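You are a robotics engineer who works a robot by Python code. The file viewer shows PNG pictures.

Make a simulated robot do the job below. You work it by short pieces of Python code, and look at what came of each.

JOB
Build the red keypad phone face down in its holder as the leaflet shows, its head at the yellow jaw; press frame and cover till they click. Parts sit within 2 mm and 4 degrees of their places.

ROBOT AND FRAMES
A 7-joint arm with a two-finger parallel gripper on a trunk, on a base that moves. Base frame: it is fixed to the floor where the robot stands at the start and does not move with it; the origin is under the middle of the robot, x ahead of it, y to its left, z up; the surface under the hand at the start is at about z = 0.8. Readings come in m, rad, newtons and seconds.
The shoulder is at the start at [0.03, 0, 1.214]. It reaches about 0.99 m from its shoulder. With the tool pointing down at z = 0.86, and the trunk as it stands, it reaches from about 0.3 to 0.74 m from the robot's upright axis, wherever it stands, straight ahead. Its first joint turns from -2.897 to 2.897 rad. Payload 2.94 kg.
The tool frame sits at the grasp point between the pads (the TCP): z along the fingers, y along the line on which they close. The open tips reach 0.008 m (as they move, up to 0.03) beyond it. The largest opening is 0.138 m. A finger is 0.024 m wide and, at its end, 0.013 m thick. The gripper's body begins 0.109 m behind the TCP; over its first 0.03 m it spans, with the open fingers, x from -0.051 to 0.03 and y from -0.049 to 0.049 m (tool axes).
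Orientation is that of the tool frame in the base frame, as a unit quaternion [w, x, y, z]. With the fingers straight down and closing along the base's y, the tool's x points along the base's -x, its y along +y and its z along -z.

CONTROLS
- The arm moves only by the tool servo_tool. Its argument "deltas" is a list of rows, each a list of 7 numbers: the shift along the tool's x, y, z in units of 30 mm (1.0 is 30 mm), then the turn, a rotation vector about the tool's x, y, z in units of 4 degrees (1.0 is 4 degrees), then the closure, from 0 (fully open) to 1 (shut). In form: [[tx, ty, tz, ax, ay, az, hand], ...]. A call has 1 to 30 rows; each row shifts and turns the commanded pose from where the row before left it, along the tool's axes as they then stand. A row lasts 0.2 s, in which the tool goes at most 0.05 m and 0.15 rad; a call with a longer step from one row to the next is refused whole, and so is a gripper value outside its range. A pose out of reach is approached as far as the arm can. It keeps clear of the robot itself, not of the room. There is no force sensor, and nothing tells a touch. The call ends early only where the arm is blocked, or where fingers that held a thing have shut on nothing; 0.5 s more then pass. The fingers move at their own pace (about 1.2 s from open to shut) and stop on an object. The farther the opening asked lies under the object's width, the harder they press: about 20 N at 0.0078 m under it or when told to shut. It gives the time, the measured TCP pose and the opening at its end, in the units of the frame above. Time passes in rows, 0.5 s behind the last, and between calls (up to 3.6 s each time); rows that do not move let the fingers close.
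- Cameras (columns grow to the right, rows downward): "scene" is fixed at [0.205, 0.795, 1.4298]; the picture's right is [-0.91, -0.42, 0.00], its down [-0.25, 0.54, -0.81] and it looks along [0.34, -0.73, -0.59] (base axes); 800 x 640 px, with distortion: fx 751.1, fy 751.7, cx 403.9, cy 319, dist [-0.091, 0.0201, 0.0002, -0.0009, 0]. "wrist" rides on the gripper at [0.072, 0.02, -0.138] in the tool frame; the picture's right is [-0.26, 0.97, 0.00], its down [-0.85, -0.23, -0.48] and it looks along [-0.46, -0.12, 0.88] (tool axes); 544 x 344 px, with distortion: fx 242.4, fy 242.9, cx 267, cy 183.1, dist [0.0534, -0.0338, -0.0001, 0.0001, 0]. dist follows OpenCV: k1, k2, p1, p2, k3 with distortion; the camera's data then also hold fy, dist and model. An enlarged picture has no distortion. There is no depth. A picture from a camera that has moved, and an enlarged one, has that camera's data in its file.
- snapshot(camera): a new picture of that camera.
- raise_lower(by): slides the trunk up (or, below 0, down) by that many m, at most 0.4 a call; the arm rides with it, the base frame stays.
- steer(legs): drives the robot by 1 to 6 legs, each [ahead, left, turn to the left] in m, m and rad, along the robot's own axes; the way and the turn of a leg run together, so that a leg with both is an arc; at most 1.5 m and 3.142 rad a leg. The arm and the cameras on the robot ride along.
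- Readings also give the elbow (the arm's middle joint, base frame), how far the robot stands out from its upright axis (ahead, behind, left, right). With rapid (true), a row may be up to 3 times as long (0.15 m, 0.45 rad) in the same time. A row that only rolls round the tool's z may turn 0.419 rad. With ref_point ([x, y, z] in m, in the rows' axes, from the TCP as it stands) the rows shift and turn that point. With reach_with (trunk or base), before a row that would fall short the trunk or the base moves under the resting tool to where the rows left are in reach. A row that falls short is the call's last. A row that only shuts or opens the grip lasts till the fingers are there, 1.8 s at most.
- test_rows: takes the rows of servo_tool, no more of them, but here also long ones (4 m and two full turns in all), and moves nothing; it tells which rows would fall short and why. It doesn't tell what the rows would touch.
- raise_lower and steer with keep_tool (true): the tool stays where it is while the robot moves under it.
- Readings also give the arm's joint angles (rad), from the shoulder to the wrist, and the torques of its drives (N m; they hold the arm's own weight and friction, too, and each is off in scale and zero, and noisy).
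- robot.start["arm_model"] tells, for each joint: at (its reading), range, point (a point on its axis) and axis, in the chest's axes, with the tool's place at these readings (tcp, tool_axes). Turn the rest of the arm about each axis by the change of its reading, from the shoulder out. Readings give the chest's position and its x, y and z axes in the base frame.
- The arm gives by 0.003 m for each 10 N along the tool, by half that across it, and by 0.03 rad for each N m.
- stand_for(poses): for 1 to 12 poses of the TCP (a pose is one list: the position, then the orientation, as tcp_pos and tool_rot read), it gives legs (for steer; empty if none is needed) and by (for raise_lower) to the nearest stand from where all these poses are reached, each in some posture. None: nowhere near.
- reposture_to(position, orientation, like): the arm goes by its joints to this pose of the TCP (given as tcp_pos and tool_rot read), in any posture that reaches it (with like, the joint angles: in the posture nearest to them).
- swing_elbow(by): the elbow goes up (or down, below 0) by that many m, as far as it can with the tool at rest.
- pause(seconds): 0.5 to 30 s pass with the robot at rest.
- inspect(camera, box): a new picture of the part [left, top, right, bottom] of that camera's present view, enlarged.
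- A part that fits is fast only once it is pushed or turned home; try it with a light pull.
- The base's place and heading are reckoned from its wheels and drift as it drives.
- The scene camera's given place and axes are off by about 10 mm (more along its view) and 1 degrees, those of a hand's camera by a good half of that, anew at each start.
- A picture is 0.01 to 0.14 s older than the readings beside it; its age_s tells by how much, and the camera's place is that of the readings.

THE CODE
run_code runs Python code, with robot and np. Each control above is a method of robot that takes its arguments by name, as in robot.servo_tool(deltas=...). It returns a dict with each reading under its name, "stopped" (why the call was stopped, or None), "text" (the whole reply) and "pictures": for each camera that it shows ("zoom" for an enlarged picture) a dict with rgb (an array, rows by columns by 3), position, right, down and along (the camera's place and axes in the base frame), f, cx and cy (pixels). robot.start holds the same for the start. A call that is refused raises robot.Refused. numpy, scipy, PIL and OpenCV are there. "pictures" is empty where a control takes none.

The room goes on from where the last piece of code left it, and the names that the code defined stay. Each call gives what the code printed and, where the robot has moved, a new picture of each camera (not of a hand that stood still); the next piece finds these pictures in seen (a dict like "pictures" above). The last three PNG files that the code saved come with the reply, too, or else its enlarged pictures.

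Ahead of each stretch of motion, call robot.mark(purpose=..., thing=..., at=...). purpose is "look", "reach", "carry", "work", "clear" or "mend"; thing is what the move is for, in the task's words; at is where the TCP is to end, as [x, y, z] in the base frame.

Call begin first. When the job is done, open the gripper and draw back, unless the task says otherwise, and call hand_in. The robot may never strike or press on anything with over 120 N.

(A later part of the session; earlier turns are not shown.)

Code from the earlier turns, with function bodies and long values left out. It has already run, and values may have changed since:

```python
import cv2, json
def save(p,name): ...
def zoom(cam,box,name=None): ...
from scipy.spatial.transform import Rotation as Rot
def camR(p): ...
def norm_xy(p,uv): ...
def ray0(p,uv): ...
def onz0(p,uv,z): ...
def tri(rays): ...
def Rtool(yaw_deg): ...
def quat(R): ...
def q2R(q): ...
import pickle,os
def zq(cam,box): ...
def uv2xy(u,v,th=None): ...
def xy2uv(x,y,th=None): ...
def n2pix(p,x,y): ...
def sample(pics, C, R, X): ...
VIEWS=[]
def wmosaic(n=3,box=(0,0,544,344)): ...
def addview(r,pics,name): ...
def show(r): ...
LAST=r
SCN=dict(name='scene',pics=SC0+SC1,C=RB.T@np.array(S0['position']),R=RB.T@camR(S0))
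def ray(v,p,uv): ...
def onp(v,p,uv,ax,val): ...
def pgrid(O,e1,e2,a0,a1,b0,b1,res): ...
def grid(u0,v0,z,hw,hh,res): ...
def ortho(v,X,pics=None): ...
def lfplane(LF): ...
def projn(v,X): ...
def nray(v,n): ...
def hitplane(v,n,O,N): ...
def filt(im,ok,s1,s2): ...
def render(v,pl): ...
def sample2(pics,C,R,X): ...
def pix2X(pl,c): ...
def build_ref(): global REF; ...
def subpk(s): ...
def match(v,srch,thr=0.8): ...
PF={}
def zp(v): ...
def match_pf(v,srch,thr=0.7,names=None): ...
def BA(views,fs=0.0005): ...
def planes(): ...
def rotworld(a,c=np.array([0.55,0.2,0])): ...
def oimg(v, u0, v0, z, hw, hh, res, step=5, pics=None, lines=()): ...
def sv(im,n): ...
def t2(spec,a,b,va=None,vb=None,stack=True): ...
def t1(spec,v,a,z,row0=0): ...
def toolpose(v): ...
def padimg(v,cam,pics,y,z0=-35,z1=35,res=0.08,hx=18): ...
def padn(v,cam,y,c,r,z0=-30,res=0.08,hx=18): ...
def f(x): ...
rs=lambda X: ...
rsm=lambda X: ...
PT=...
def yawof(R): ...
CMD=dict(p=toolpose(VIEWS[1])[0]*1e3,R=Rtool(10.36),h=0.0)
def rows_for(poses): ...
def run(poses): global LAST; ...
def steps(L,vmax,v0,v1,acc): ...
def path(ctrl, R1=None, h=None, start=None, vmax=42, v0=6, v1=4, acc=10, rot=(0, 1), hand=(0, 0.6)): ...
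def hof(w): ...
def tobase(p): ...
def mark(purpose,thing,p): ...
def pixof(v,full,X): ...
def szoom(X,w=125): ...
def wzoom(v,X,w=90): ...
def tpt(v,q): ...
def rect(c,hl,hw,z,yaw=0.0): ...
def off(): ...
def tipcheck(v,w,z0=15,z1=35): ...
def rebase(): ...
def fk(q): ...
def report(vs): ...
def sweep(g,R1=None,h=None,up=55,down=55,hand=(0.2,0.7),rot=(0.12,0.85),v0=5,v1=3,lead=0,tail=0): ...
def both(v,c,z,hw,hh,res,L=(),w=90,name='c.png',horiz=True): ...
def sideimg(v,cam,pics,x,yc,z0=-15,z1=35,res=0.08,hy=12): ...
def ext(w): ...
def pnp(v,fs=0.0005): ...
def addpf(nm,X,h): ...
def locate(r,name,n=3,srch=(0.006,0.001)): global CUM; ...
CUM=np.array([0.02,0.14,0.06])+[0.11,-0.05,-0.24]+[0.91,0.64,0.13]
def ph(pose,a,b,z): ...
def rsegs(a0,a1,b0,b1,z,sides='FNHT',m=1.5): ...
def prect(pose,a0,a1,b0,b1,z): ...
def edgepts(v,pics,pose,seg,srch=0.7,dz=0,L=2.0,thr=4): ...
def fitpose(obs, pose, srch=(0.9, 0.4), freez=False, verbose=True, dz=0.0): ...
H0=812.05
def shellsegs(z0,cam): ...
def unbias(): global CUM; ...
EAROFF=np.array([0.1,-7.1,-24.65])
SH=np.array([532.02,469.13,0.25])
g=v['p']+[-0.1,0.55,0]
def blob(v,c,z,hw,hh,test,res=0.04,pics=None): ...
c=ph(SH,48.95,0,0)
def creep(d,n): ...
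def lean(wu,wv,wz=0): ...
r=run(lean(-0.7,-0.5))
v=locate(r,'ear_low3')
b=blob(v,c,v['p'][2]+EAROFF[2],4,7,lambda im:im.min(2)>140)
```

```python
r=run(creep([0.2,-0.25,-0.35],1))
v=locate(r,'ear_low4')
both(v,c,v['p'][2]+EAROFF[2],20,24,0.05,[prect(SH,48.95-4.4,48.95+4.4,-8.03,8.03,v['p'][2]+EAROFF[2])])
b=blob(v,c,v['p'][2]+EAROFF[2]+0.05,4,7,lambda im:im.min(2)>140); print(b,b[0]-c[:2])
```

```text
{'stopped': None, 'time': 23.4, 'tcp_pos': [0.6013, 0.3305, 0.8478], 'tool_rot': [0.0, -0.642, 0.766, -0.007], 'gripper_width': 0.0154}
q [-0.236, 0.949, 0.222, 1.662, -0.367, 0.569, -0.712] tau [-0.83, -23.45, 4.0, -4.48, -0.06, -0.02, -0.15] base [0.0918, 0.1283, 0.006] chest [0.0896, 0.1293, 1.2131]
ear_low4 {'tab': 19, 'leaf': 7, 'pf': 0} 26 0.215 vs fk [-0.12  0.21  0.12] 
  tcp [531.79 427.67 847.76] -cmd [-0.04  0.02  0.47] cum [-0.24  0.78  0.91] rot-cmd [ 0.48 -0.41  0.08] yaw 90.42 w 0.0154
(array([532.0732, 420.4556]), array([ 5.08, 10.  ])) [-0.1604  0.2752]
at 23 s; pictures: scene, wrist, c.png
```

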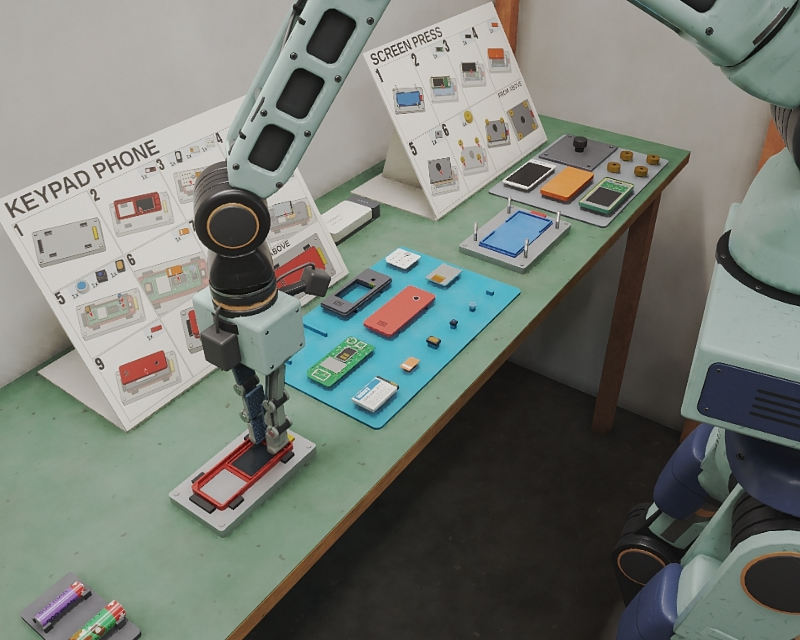

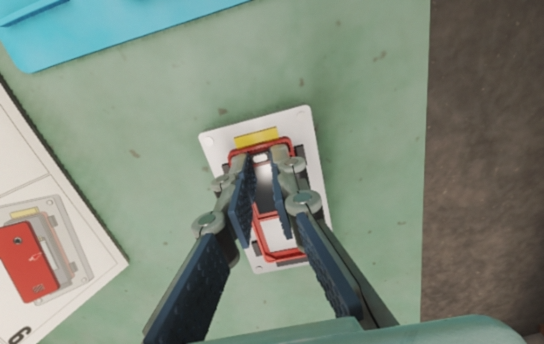

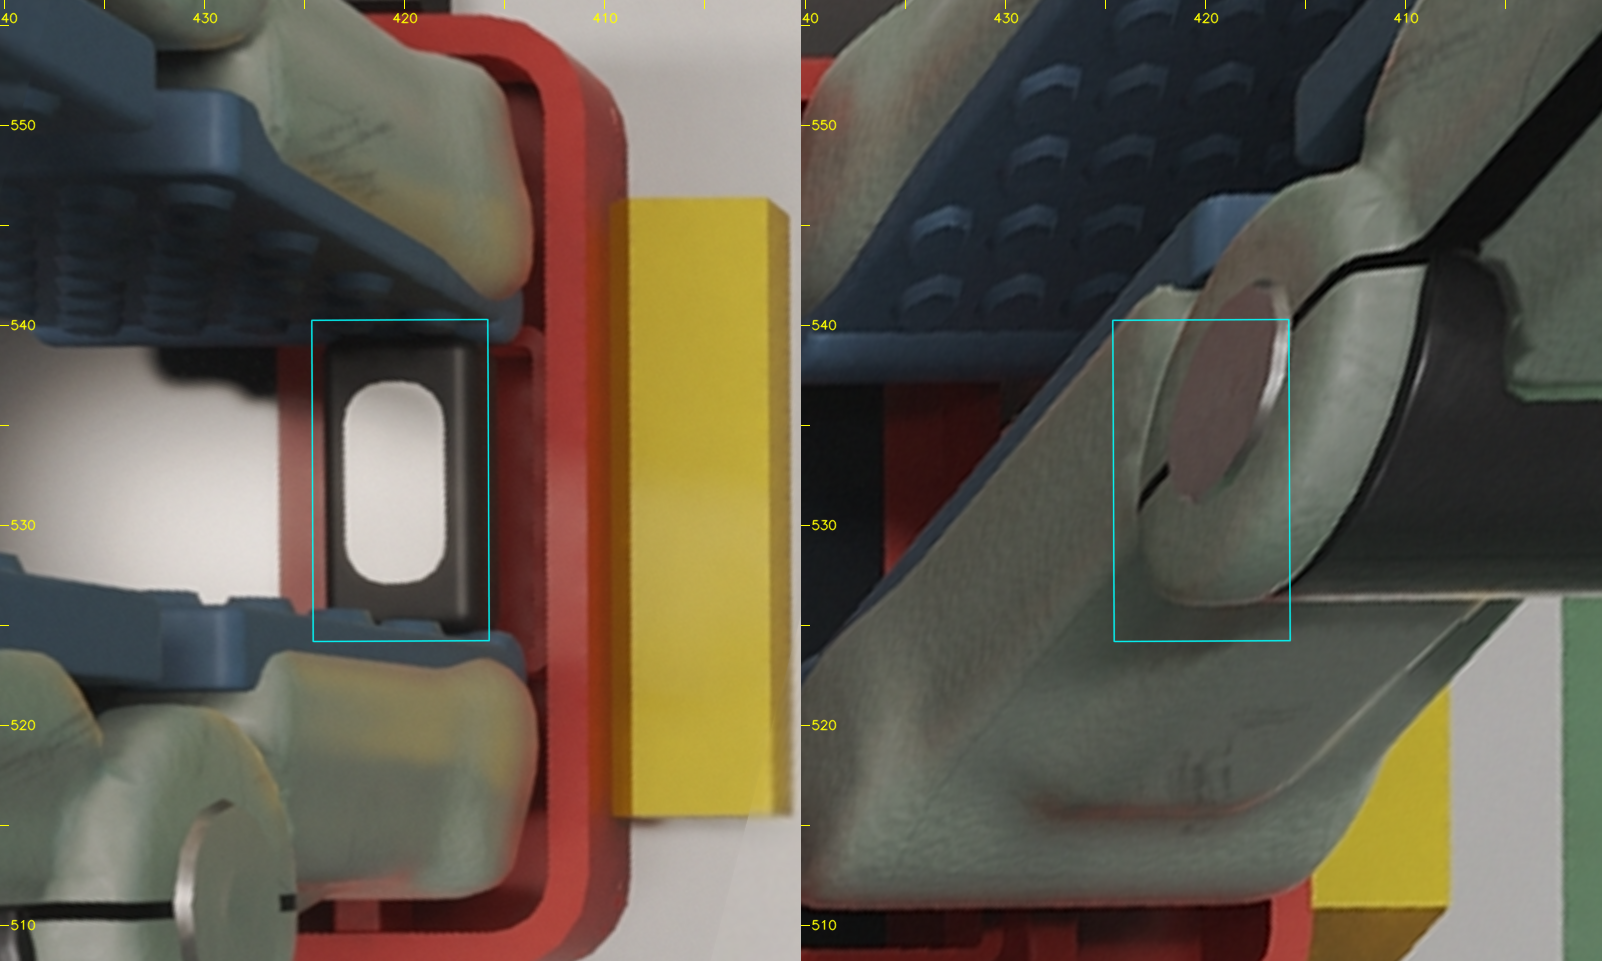

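```python
mark('clear','earpiece',CMD['p'])
r=run([(CMD['p'],CMD['R'],hof(19.5))])
v=locate(r,'ear_open')
both(v,c,H0+5.65,20,24,0.05,[prect(SH,48.95-4.4,48.95+4.4,-8.03,8.03,H0+4.65)])
b=blob(v,c,H0+5.65,4,7,lambda im:im.min(2)>120); print(b,b[0]-c[:2])
```

```text
{'stopped': None, 'time': 24.0, 'tcp_pos': [0.6013, 0.3305, 0.8479], 'tool_rot': [0.0, -0.642, 0.766, -0.007], 'gripper_width': 0.0196}
q [-0.236, 0.949, 0.222, 1.662, -0.367, 0.569, -0.712] tau [-0.56, -23.33, 4.18, -4.62, -0.05, 0.05, -0.2] base [0.0918, 0.1283, 0.006] chest [0.0896, 0.1293, 1.2131]
ear_open {'tab': 18, 'leaf': 8, 'pf': 0} 25 0.228 vs fk [ 0.01 -0.01  0.04] 
  tcp [531.8  427.66 847.8 ] -cmd [ 0.01 -0.01  0.04] cum [-0.22  0.76  0.95] rot-cmd [ 0.49 -0.43  0.06] yaw 90.4 w 0.0196
(array([531.9711, 420.4328]), array([ 5.2 , 10.16])) [-0.2625  0.2524]
at 24 s; pictures: scene, wrist, c.png
```

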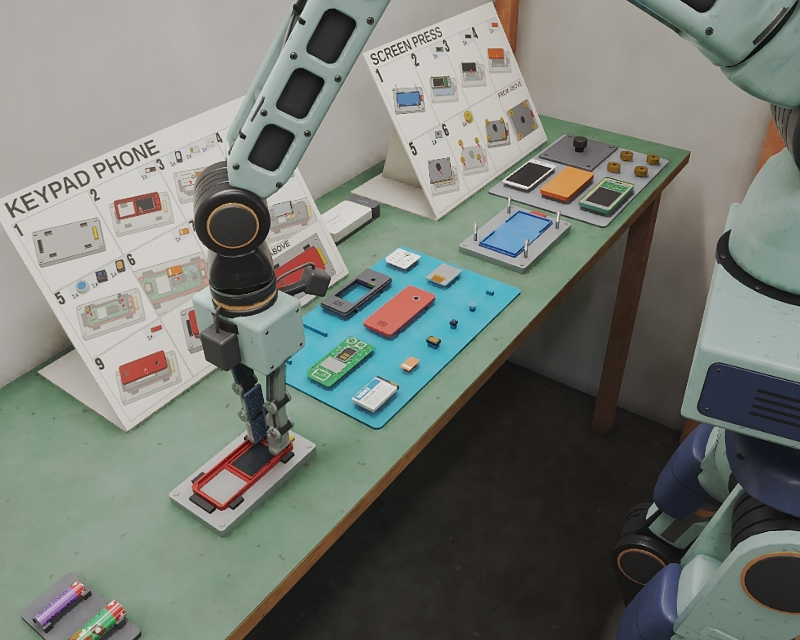

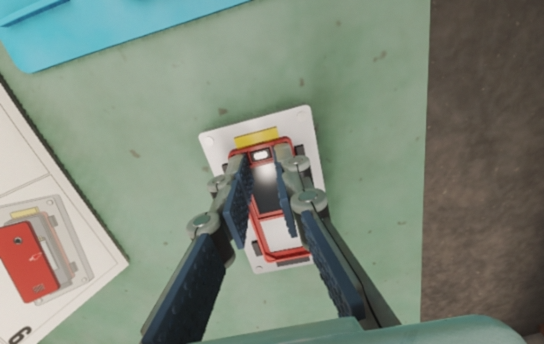

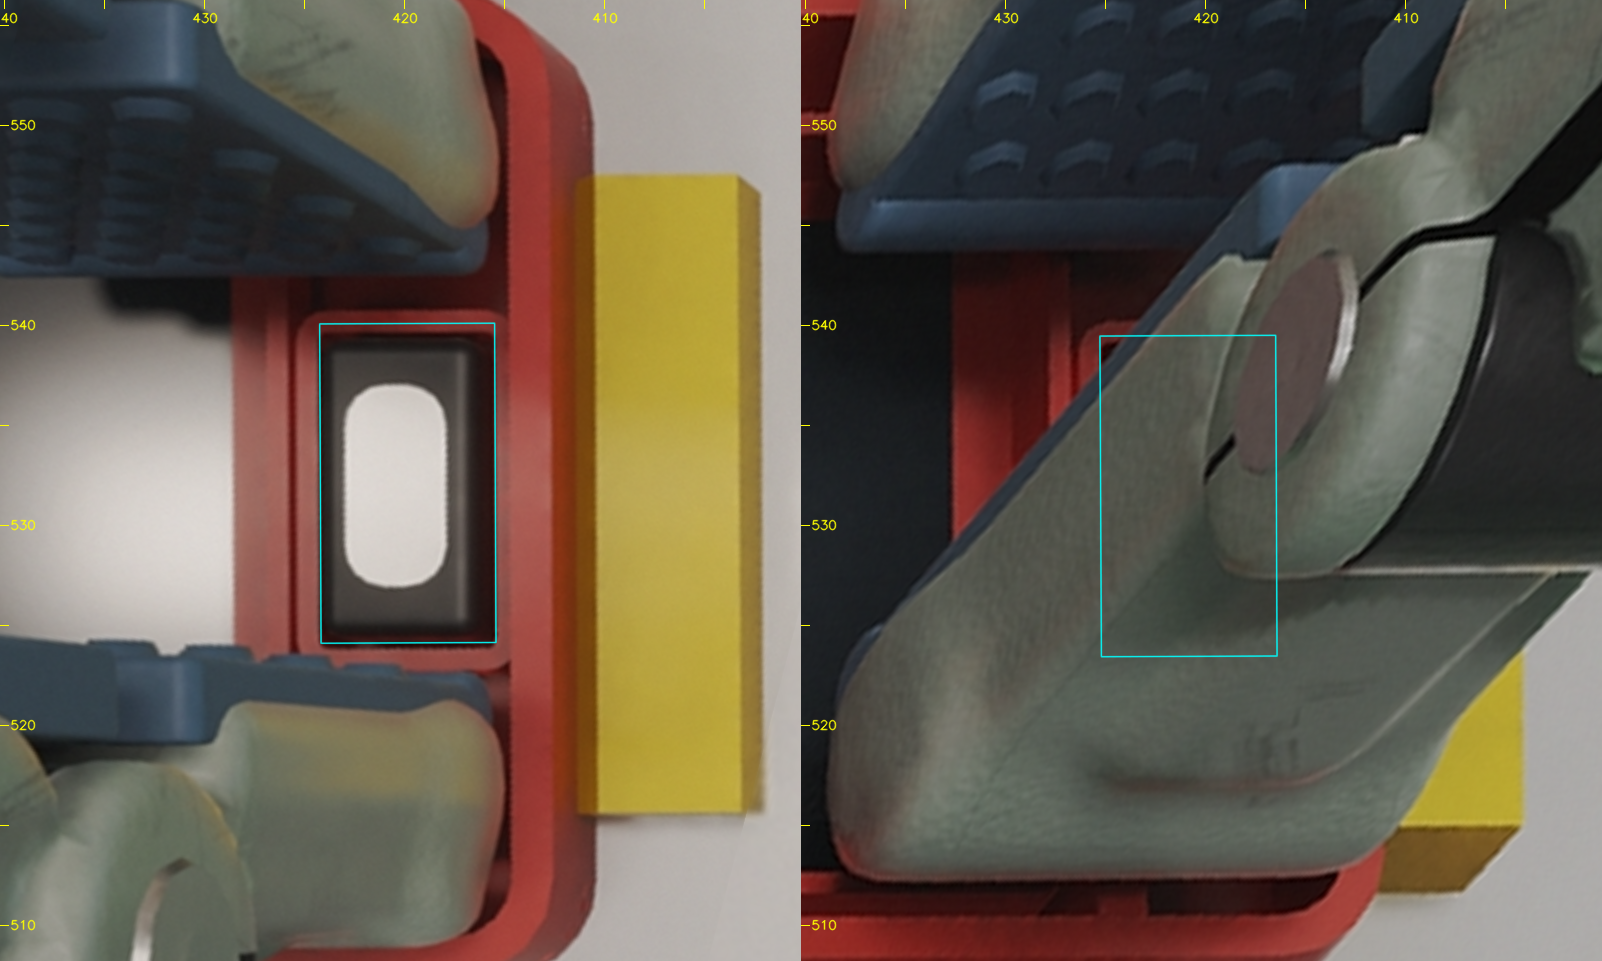

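```python
MEAN=np.array([0.0,0.45,0.1]); unbias()
gp=np.array([PT['disp'][0],PT['disp'][1],PT['disp'][2]-2.7+ext(35.6)])
ps=sweep(gp,Rtool(90.1),hof(46)); print(len(ps))
mark('reach','display',gp)
r=run(ps)
v=locate(r,'at_disp'); print('want',gp)
both(v,PT['disp'],PT['disp'][2],32,32,0.08,[rect(PT['disp'],24.45,17.8,PT['disp'][2],0.12)],w=130)
HS=[szoom(PT['holder'],130)]
fitpose([(SCN,HS,shellsegs(H0,'s'))],SH)
sv(oimg(SCN,531,440,H0+5.65,36,28,0.07,pics=HS,lines=[prect(SH,48.95-2.55,48.95+2.55,-5,5,H0+5.65),prect(SH,16.97-24.9,16.97+24.9,-18.4,18.4,H0+4.65)]),'a.png')
```

```text
17
{'stopped': None, 'time': 27.7, 'tcp_pos': [0.5599, -0.0811, 0.8394], 'tool_rot': [0.0, -0.641, 0.768, -0.001], 'gripper_width': 0.0455}
q [0.637, 0.916, 0.243, 1.791, -0.424, 0.483, -1.494] tau [-0.96, -22.57, 3.79, -4.03, -0.1, -0.18, -0.13] base [0.0918, 0.1283, 0.006] chest [0.0907, 0.1282, 1.2148]
at_disp {'tab': 9, 'leaf': 0, 'pf': 5} 14 0.267 vs fk [-0.9  -0.71  0.27] 
  tcp [565.63  16.23 841.  ] -cmd [-0.08  0.9   0.85] cum [-0.08  1.35  0.95] rot-cmd [ 0.24 -0.38  0.11] yaw 90.21 w 0.0455
want [565.7106  15.3334 840.1507]
fit [531.9  469.03   0.22   0.     0.     0.  ] sF:0.04(50) sH:-0.01(18) sF:-0.05(23) sH:0.05(16) sF:-0.18(2) sH:0.06(6) sF:-0.03(20) sH:0.08(14) sT:-0.14(14) sT:-0.30(16)
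at 28 s; pictures: scene, wrist, c.png, a.png
```

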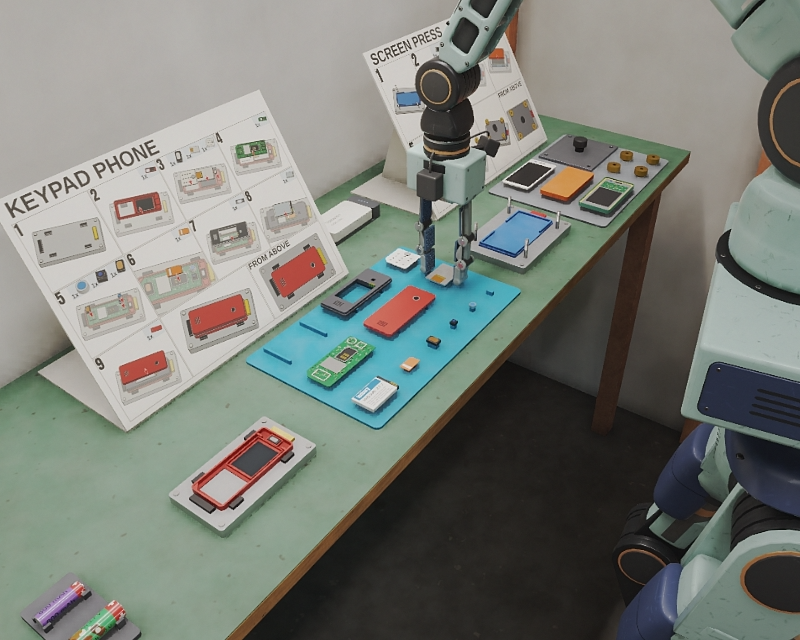

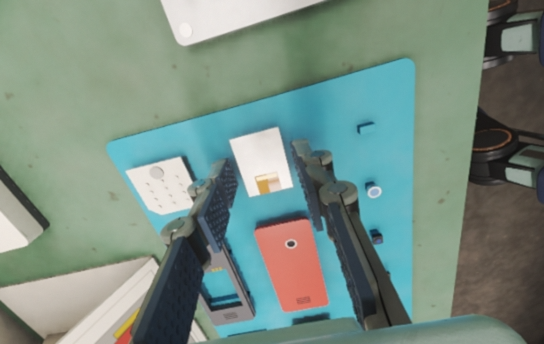

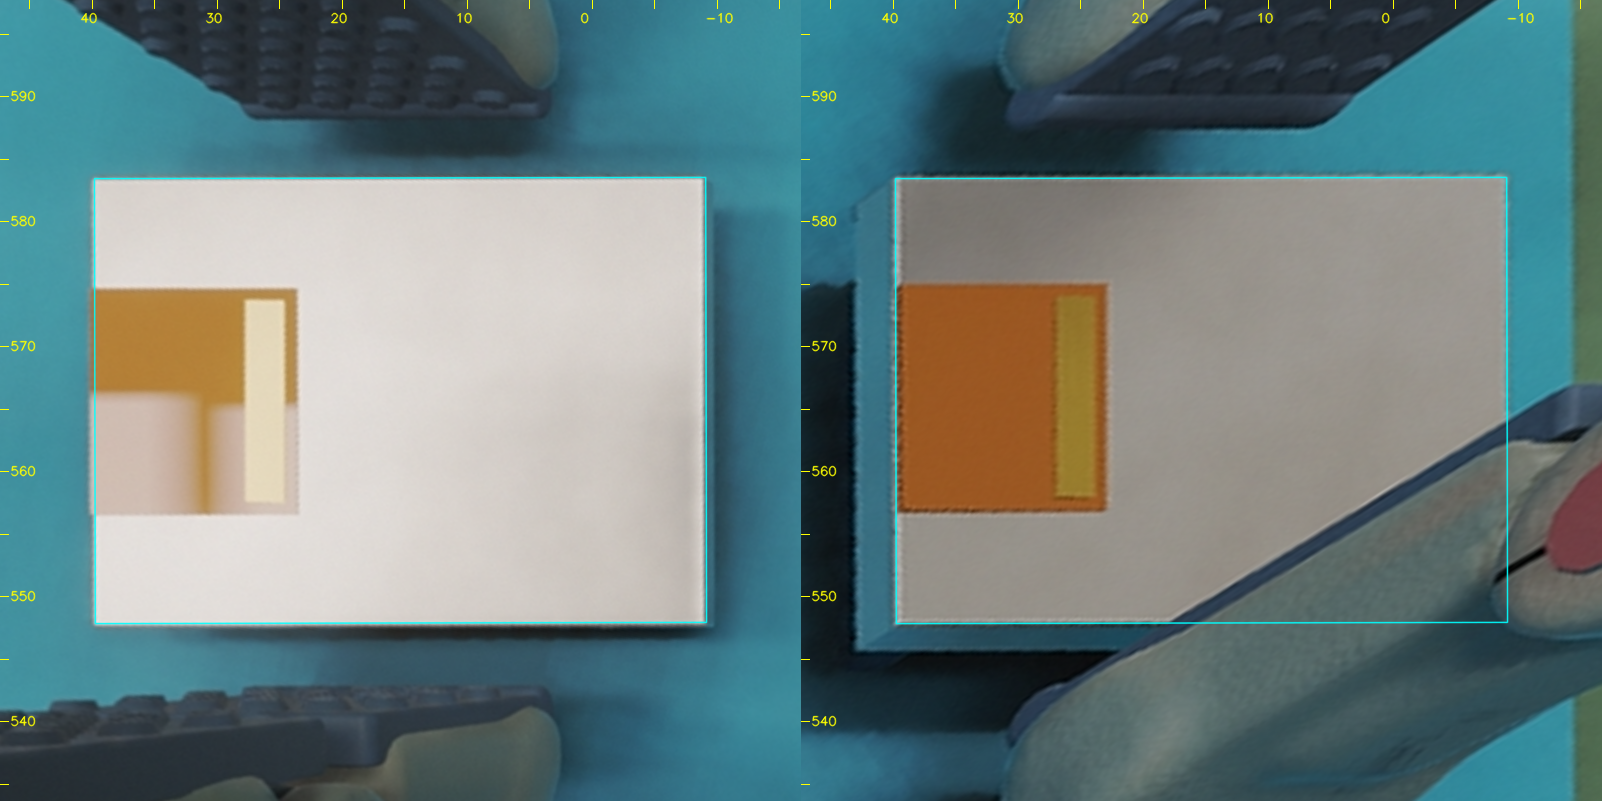

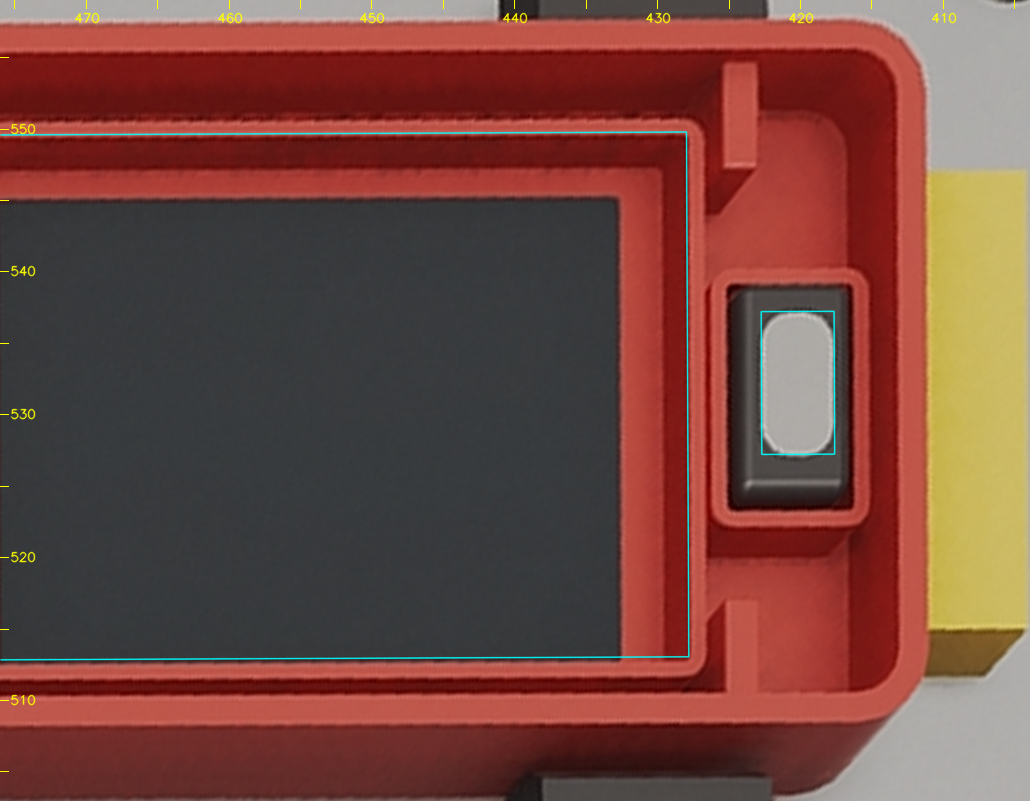

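```python
SH=np.array([531.85,469.11,0.22])
g=CMD['p']+[0.05,-0.2,-0.45]
r=run([(g,CMD['R'],hof(41)),(g,CMD['R'],hof(38)),(g,CMD['R'],hof(30.5))])
PF.pop('dflex');PF.pop('dflex2')
v=locate(r,'grip_disp')
both(v,PT['disp'],PT['disp'][2],32,32,0.08,[rect(PT['disp'],24.45,17.8,PT['disp'][2],0.12)],w=130)
sv(sideimg(v,SCN,v['s'],-12,0,5,35,0.06,40),'b.png')
```

```text
{'stopped': None, 'time': 29.1, 'tcp_pos': [0.56, -0.081, 0.8395], 'tool_rot': [0.0, -0.641, 0.768, -0.001], 'gripper_width': 0.036}
q [0.637, 0.916, 0.243, 1.791, -0.424, 0.483, -1.494] tau [-0.49, -21.89, 4.12, -4.21, -0.06, -0.08, -0.21] base [0.0918, 0.1283, 0.006] chest [0.0907, 0.1283, 1.2147]
grip_disp {'tab': 9, 'leaf': 1, 'pf': 3} 13 0.181 vs fk [ 0.17 -0.13 -0.08] 
  tcp [565.79  16.1  840.92] -cmd [0.12 0.07 0.37] cum [0.03 1.41 1.32] rot-cmd [ 0.21 -0.41  0.11] yaw 90.21 w 0.036
at 29 s; pictures: scene, wrist, c.png, b.png
```

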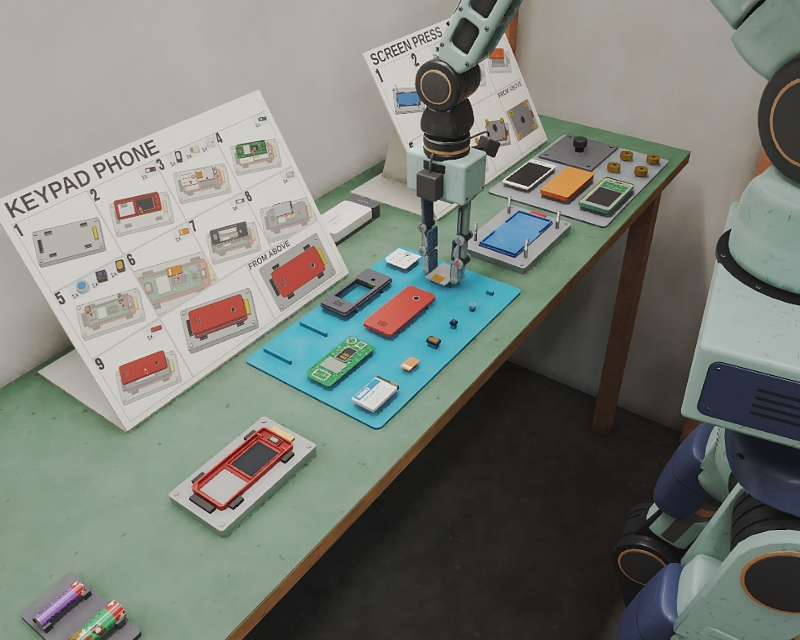

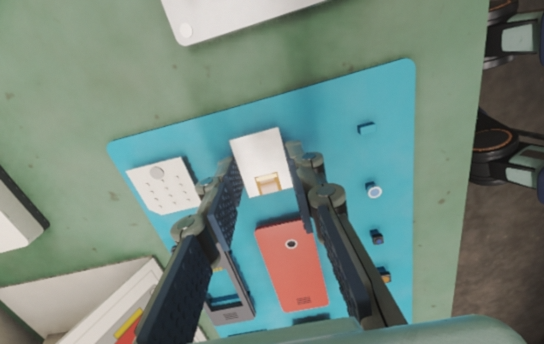

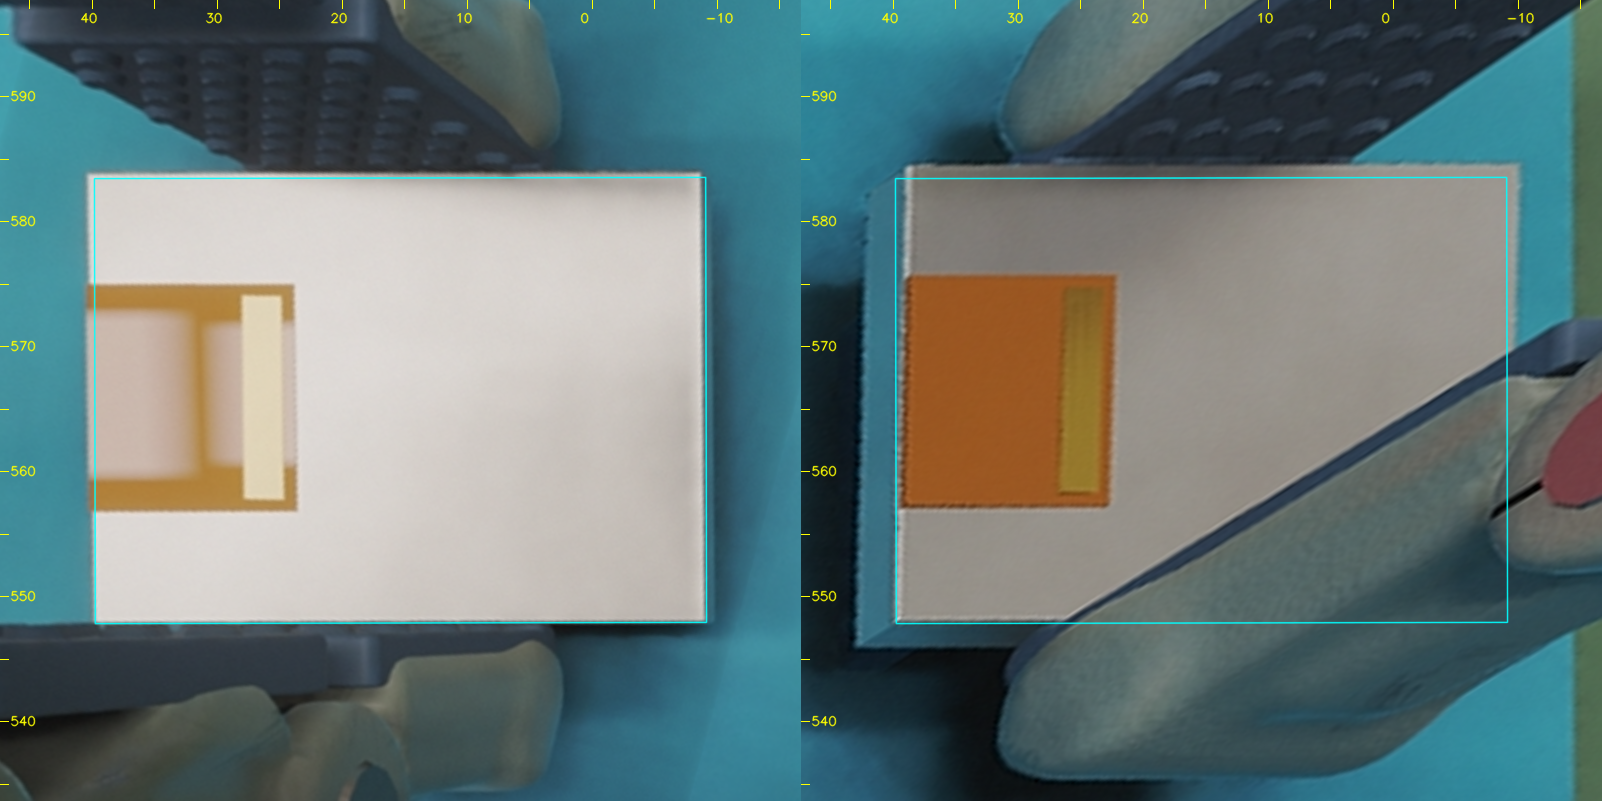

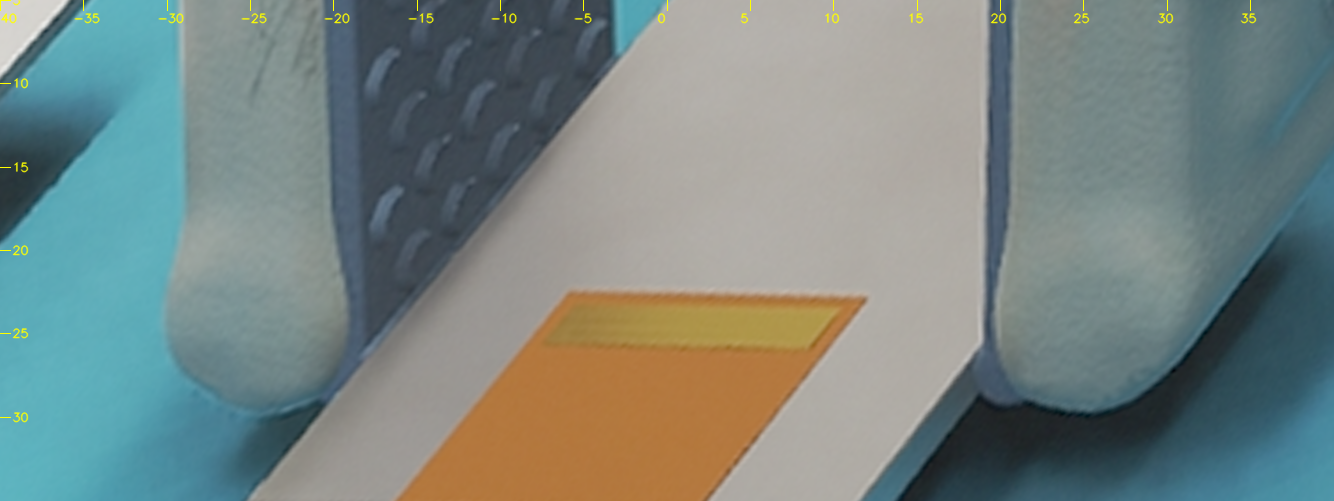

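```python
def dispsegs(z,cam):
    if cam=='w': return rsegs(-24.45,24.45,-17.85,17.85,z,'FT')+[((13,-17.85),(23,-17.85),z,'N')]+rsegs(-24.45,24.45,-17.85,17.85,z-2.6,'H')
    return rsegs(-24.45,24.45,-17.85,17.85,z,'FT')+[((-23,-17.85),(-13,-17.85),z,'N'),((24.45,4),(24.45,16),z,'H')]
x=fitpose([(v,zp(v),dispsegs(814.2,'w')),(SCN,v['s'],dispsegs(814.2,'s'))],[565.8,15.4,0.2],freez=2)
OFF=np.r_[x[:2],814.2+x[3]]-v['p']; print(OFF)
MEAN=np.array([0.05,0.35,0.1]); unbias()
g=ph(SH,16.97,0,0)-OFF; g[2]=H0+7+29.6+1.0
ps=sweep(g,None,up=45,down=45,v0=3,v1=2.5); print(len(ps),g)
mark('carry','display',g)
r=run(ps)
v=locate(r,'disp_over')
c=ph(SH,16.97,0,0); z=v['p'][2]+OFF[2]
both(v,c,z,32,32,0.08,[prect(SH,16.97-24.9,16.97+24.9,-18.4,18.4,z)],w=130)
x=fitpose([(v,zp(v),dispsegs(z,'w')),(SCN,v['s'],dispsegs(z,'s')[:3])],np.r_[v['p'][:2]+OFF[:2],0.2],freez=2); print(x[:2]-c[:2])
```

```text
fit [565.85  15.4    0.13   0.17  -0.15   2.15] wF:-0.03(22) wT:-0.22(14) wN:-0.05(5) wH:0.03(16) sF:0.06(18) sT:-0.02(16) sN:0.03(4) sH:-0.02(5)
[  0.0572  -0.6951 -26.5444]
17 [531.858  452.8352 849.65  ]
{'stopped': None, 'time': 32.9, 'tcp_pos': [0.6052, 0.356, 0.8478], 'tool_rot': [0.0, -0.64, 0.768, 0.001], 'gripper_width': 0.036}
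q [-0.269, 0.972, 0.227, 1.6, -0.33, 0.606, -0.714] tau [-0.76, -23.52, 4.22, -4.42, -0.09, -0.21, -0.15] base [0.0918, 0.1283, 0.006] chest [0.0907, 0.1282, 1.2148]
disp_over {'tab': 19, 'leaf': 4, 'pf': 0} 23 0.187 vs fk [0.2  0.61 0.14] 
  tcp [531.3  453.01 849.6 ] -cmd [-0.56  0.17 -0.05] cum [-0.51  0.52  0.05] rot-cmd [ 0.45 -0.3   0.08] yaw 90.18 w 0.036
fit [531.32 452.44   0.11  -0.18  -0.08   2.15] wF:0.02(22) wT:-0.29(16) wN:-0.10(4) wH:0.02(16) sF:-0.03(18) sT:0.00(16) sN:-0.01(4)
[-0.5985  0.3011]
at 33 s; pictures: scene, wrist, c.png
```

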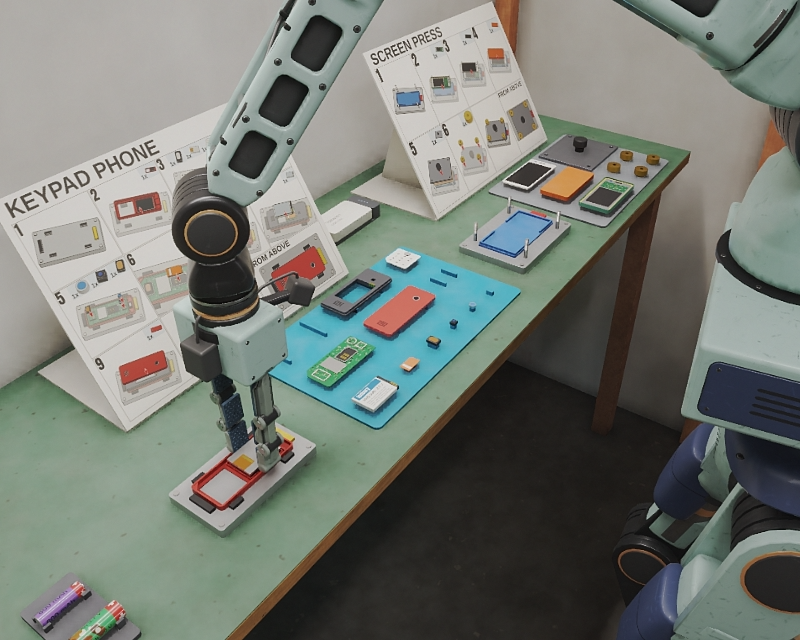

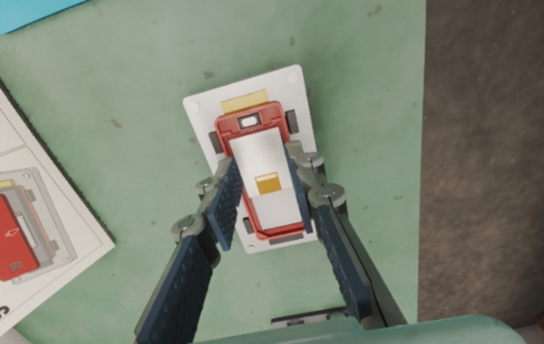

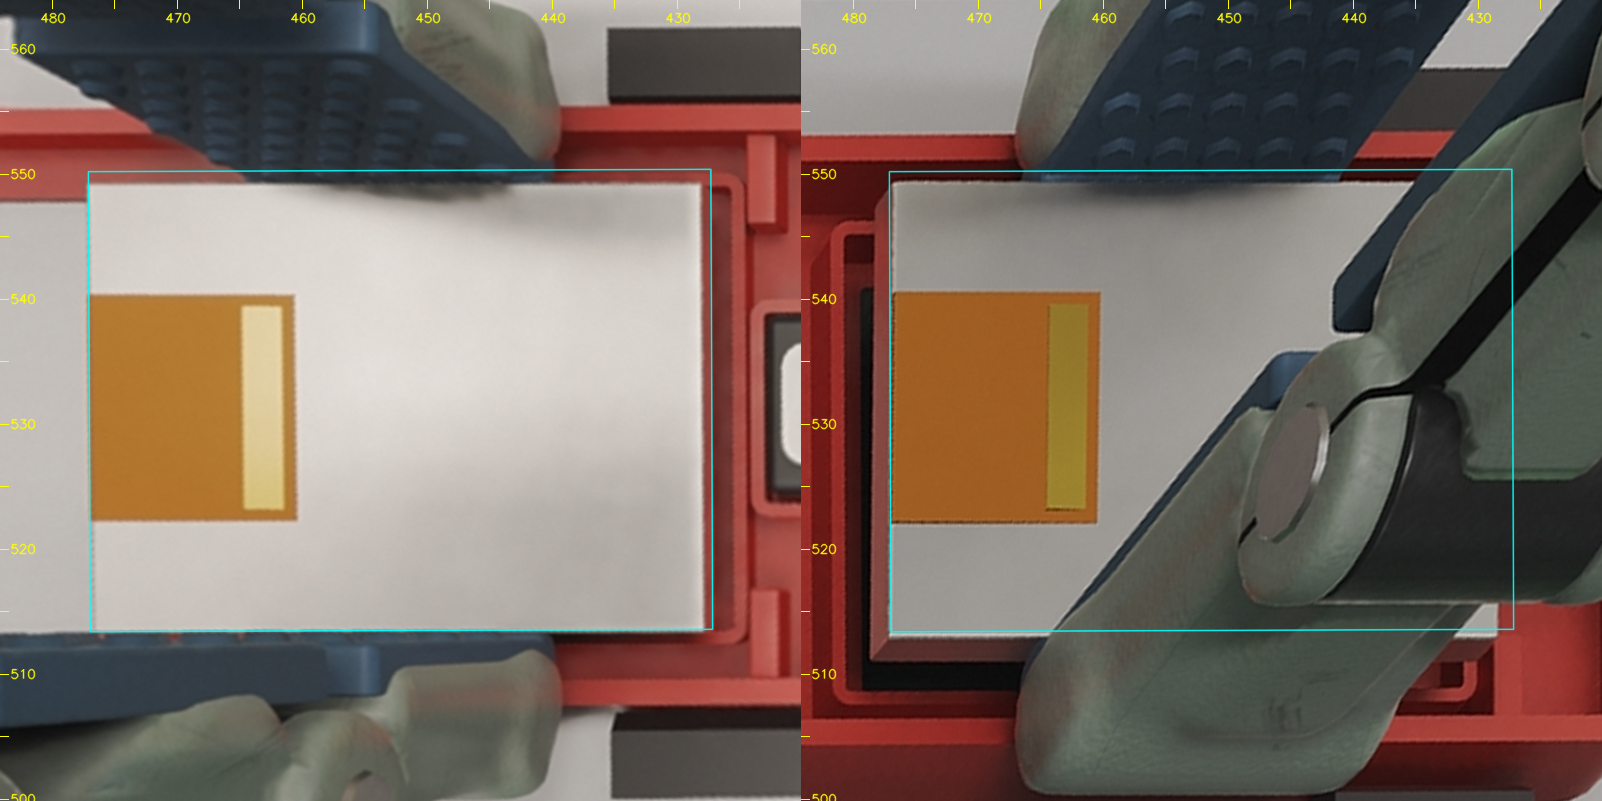

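```python
MEAN=np.array([-0.03,0.22,-0.05])
def nudge(d):
    d=np.array(d,float)+(CUM-MEAN)*0.85; print('order',d.round(2),round(np.linalg.norm(d),2)); return creep(d,1)
r=run(nudge([0.6,-0.38,-0.65]))
v=locate(r,'disp_low')
z=v['p'][2]+OFF[2]-0.15
both(v,c,z,32,32,0.08,[prect(SH,16.97-24.9,16.97+24.9,-18.4,18.4,z)],w=130)
x=fitpose([(v,zp(v),dispsegs(z,'w')),(SCN,v['s'],dispsegs(z,'s')[:3])],np.r_[v['p'][:2]+OFF[:2],0.2],freez=2); print(x[:2]-c[:2])
```

```text
order [ 0.19 -0.12 -0.57] 0.61
{'stopped': None, 'time': 33.1, 'tcp_pos': [0.6051, 0.356, 0.8478], 'tool_rot': [0.0, -0.64, 0.768, 0.001], 'gripper_width': 0.036}
q [-0.269, 0.972, 0.227, 1.602, -0.33, 0.604, -0.714] tau [-0.69, -23.79, 4.09, -4.58, -0.02, 0.1, -0.21] base [0.0918, 0.1283, 0.006] chest [0.0907, 0.1283, 1.2148]
disp_low {'tab': 18, 'leaf': 4, 'pf': 0} 22 0.206 vs fk [ 0.52 -0.02  0.16] 
  tcp [531.22 452.87 849.32] -cmd [-0.27 -0.02  0.29] cum [-0.78  0.5   0.34] rot-cmd [ 0.49 -0.29  0.11] yaw 90.2 w 0.036
fit [531.24 452.31   0.13  -0.02  -0.09   2.1 ] wF:0.02(22) wT:-0.30(16) wN:-0.09(4) wH:0.02(16) sF:-0.02(19) sT:0.00(16) sN:-0.00(4)
[-0.6782  0.1707]
at 33 s; pictures: scene, wrist, c.png
```

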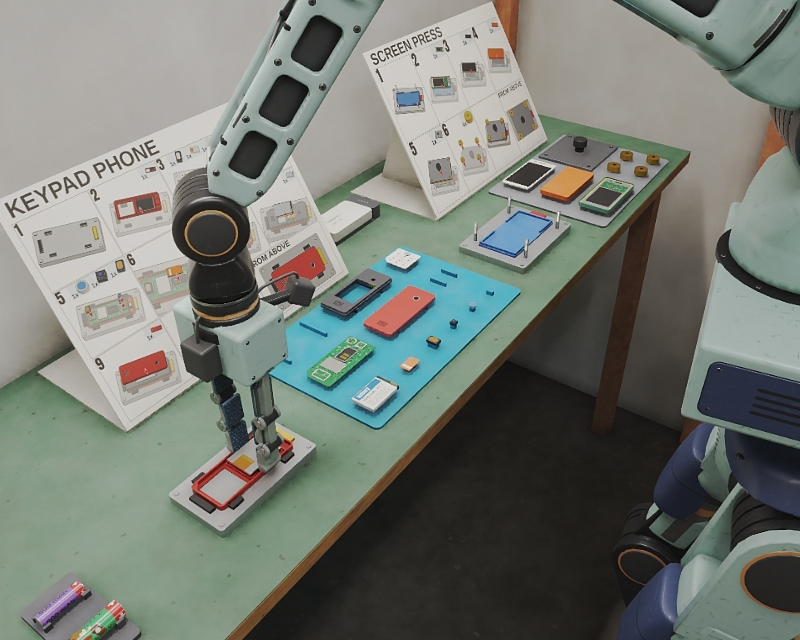

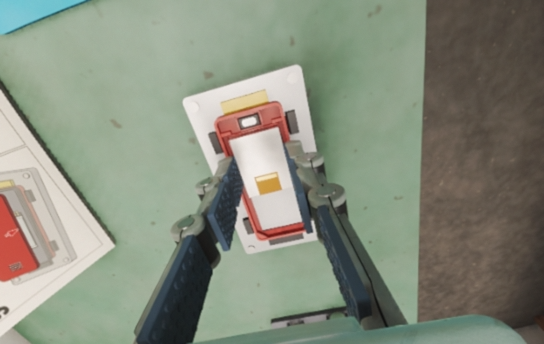

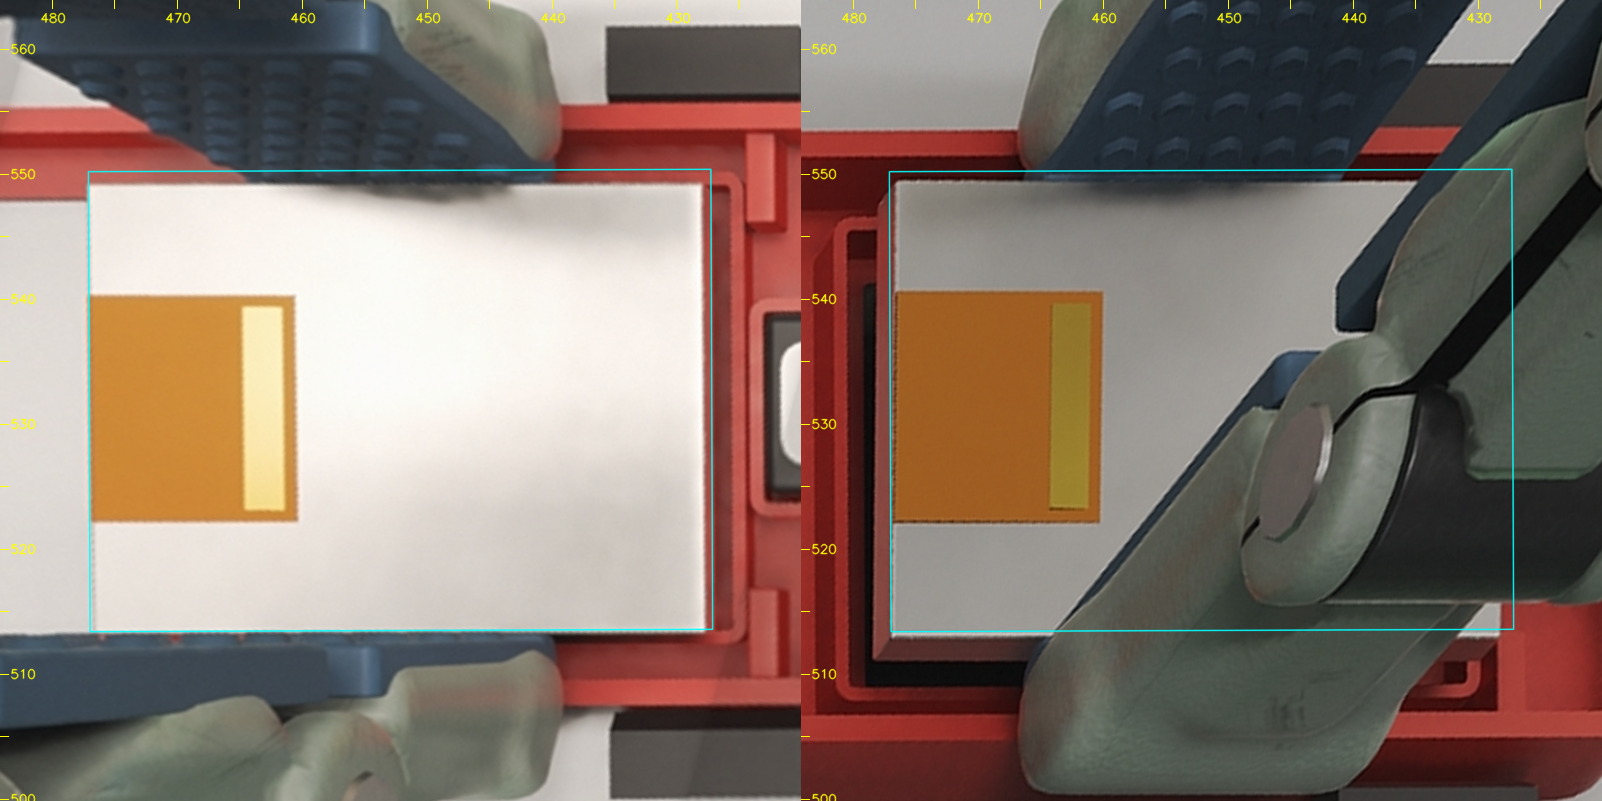

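```python
v=locate(LAST,'disp_low_b')
z=v['p'][2]+OFF[2]-0.15
both(v,c,z,32,32,0.08,[prect(SH,16.97-24.9,16.97+24.9,-18.4,18.4,z)],w=130)
x=fitpose([(v,zp(v),dispsegs(z,'w')),(SCN,v['s'],dispsegs(z,'s')[:3])],np.r_[v['p'][:2]+OFF[:2],0.2],freez=2); print(x[:2]-c[:2])
for w in VIEWS[7:]:
    P=np.array([p['position'] for p in w['pics']])*1e3; print('%-12s'%w['name'],w['r']['time'],P[0],(P[-1]-P[0]).round(1),w['p'].round(2))
os.remove('c.png')
```

```text
disp_low_b {'tab': 19, 'leaf': 4, 'pf': 0} 23 0.187 vs fk [-0.    0.01  0.01] 
  tcp [531.22 452.87 849.33] -cmd [-0.    0.01  0.01] cum [-0.78  0.51  0.35] rot-cmd [ 0.48 -0.29  0.1 ] yaw 90.2 w 0.036
fit [531.23 452.31   0.13  -0.03  -0.08   2.1 ] wF:0.02(22) wT:-0.29(16) wN:-0.09(4) wH:0.02(16) sF:-0.02(20) sT:0.00(16) sN:-0.01(4)
[-0.6824  0.1745]
at_ear       15.1 [ 451.8 -132.5  981.8] [0. 0. 0.] [488.67  18.3  843.92]
at_ear2      15.7 [ 449.6 -131.1  978.9] [0. 0. 0.] [487.01  18.01 841.19]
grip_ear     16.9 [ 450.  -133.3  978.4] [0. 0. 0.] [487.31  17.32 840.09]
ear_over     20.6 [568.6 262.  986.6] [0. 0. 0.] [532.23 426.55 848.77]
ear_low      21.3 [567.7 261.5 985.8] [0. 0. 0.] [532.48 426.72 847.49]
ear_low2     22.5 [568.4 261.1 984.8] [0. 0. 0.] [531.87 427.52 847.7 ]
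ear_low3     23.2 [568.  265.3 986.7] [0. 0. 0.] [531.63 427.9  847.65]
ear_low4     23.4 [568.  265.3 986.8] [0. 0. 0.] [531.79 427.67 847.76]
ear_open     24.0 [568.1 265.3 986.8] [0. 0. 0.] [531.8  427.66 847.8 ]
at_disp      27.7 [ 526.5 -146.7  978.5] [0. 0. 0.] [565.63  16.23 841.  ]
grip_disp    29.1 [ 526.5 -146.6  978.6] [0. 0. 0.] [565.79  16.1  840.92]
disp_over    32.9 [571.6 287.6 987. ] [0. 0. 0.] [531.3  453.01 849.6 ]
disp_low     33.1 [571.5 287.6 987.1] [0. 0. 0.] [531.22 452.87 849.32]
disp_low_b   33.1 [571.5 287.6 987.1] [0. 0. 0.] [531.22 452.87 849.33]
at 33 s; pictures: 347_zoom.png, 348_zoom.png, 349_zoom.png
```

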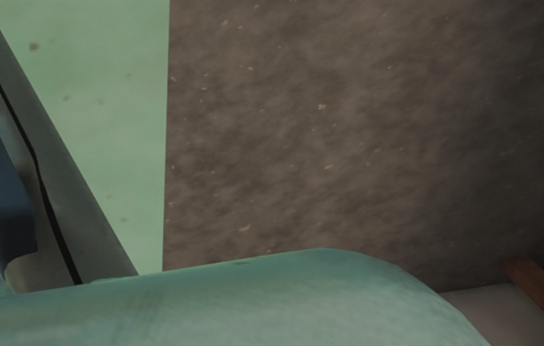

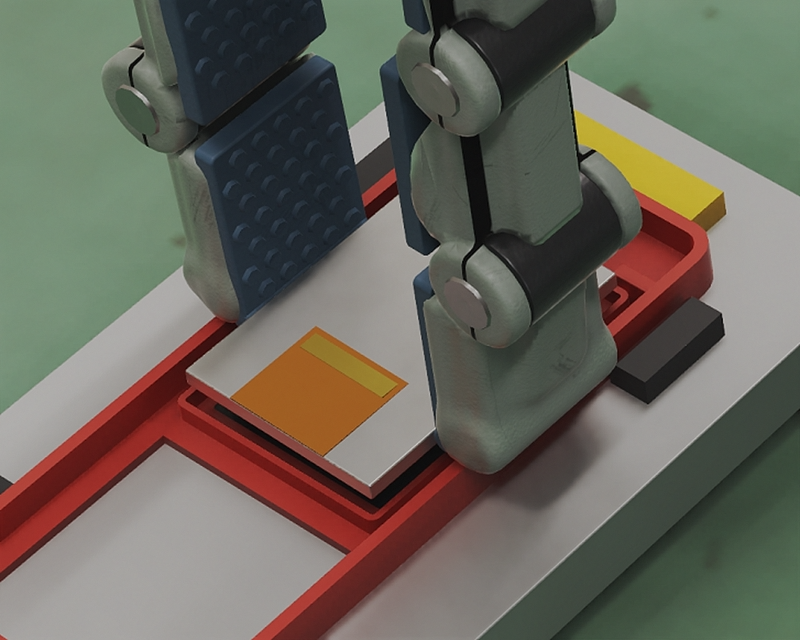

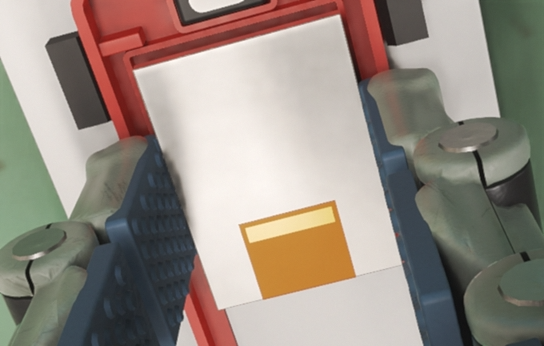

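```python
ps=lean(-0.3,-1.2); r=run(ps+ps)
v=locate(r,'disp_low2')
z=v['p'][2]+OFF[2]-0.15
both(v,c,z,32,32,0.08,[prect(SH,16.97-24.9,16.97+24.9,-18.4,18.4,z)],w=130)
x=fitpose([(v,zp(v),dispsegs(z,'w')),(SCN,v['s'],dispsegs(z,'s')[:3])],np.r_[v['p'][:2]+OFF[:2]+[0.5,0],0.2],freez=2); print(x[:2]-c[:2])
```

```text
{'stopped': None, 'time': 34.1, 'tcp_pos': [0.6051, 0.3563, 0.848], 'tool_rot': [0.003, -0.641, 0.768, -0.008], 'gripper_width': 0.036}
q [-0.288, 0.967, 0.211, 1.611, -0.339, 0.592, -0.695] tau [0.35, -21.9, 2.98, -4.82, -0.23, 0.07, -0.25] base [0.0918, 0.1283, 0.006] chest [0.0905, 0.1283, 1.2148]
disp_low2 {'tab': 19, 'leaf': 5, 'pf': 0} 24 0.173 vs fk [0.2  0.28 0.53] 
  tcp [531.04 453.18 849.49] -cmd [-0.18  0.31  0.16] cum [-0.96  0.82  0.5 ] rot-cmd [ 0.29 -0.05  0.12] yaw 90.22 w 0.036
fit [531.46 452.65  -0.19   0.89   1.29  -0.65] wF:0.02(22) wT:0.03(5) wN:-0.01(5) wH:-0.03(16) sF:-0.02(18) sT:0.03(14)
[-0.4503  0.512 ]
at 34 s; pictures: scene, wrist, c.png
```

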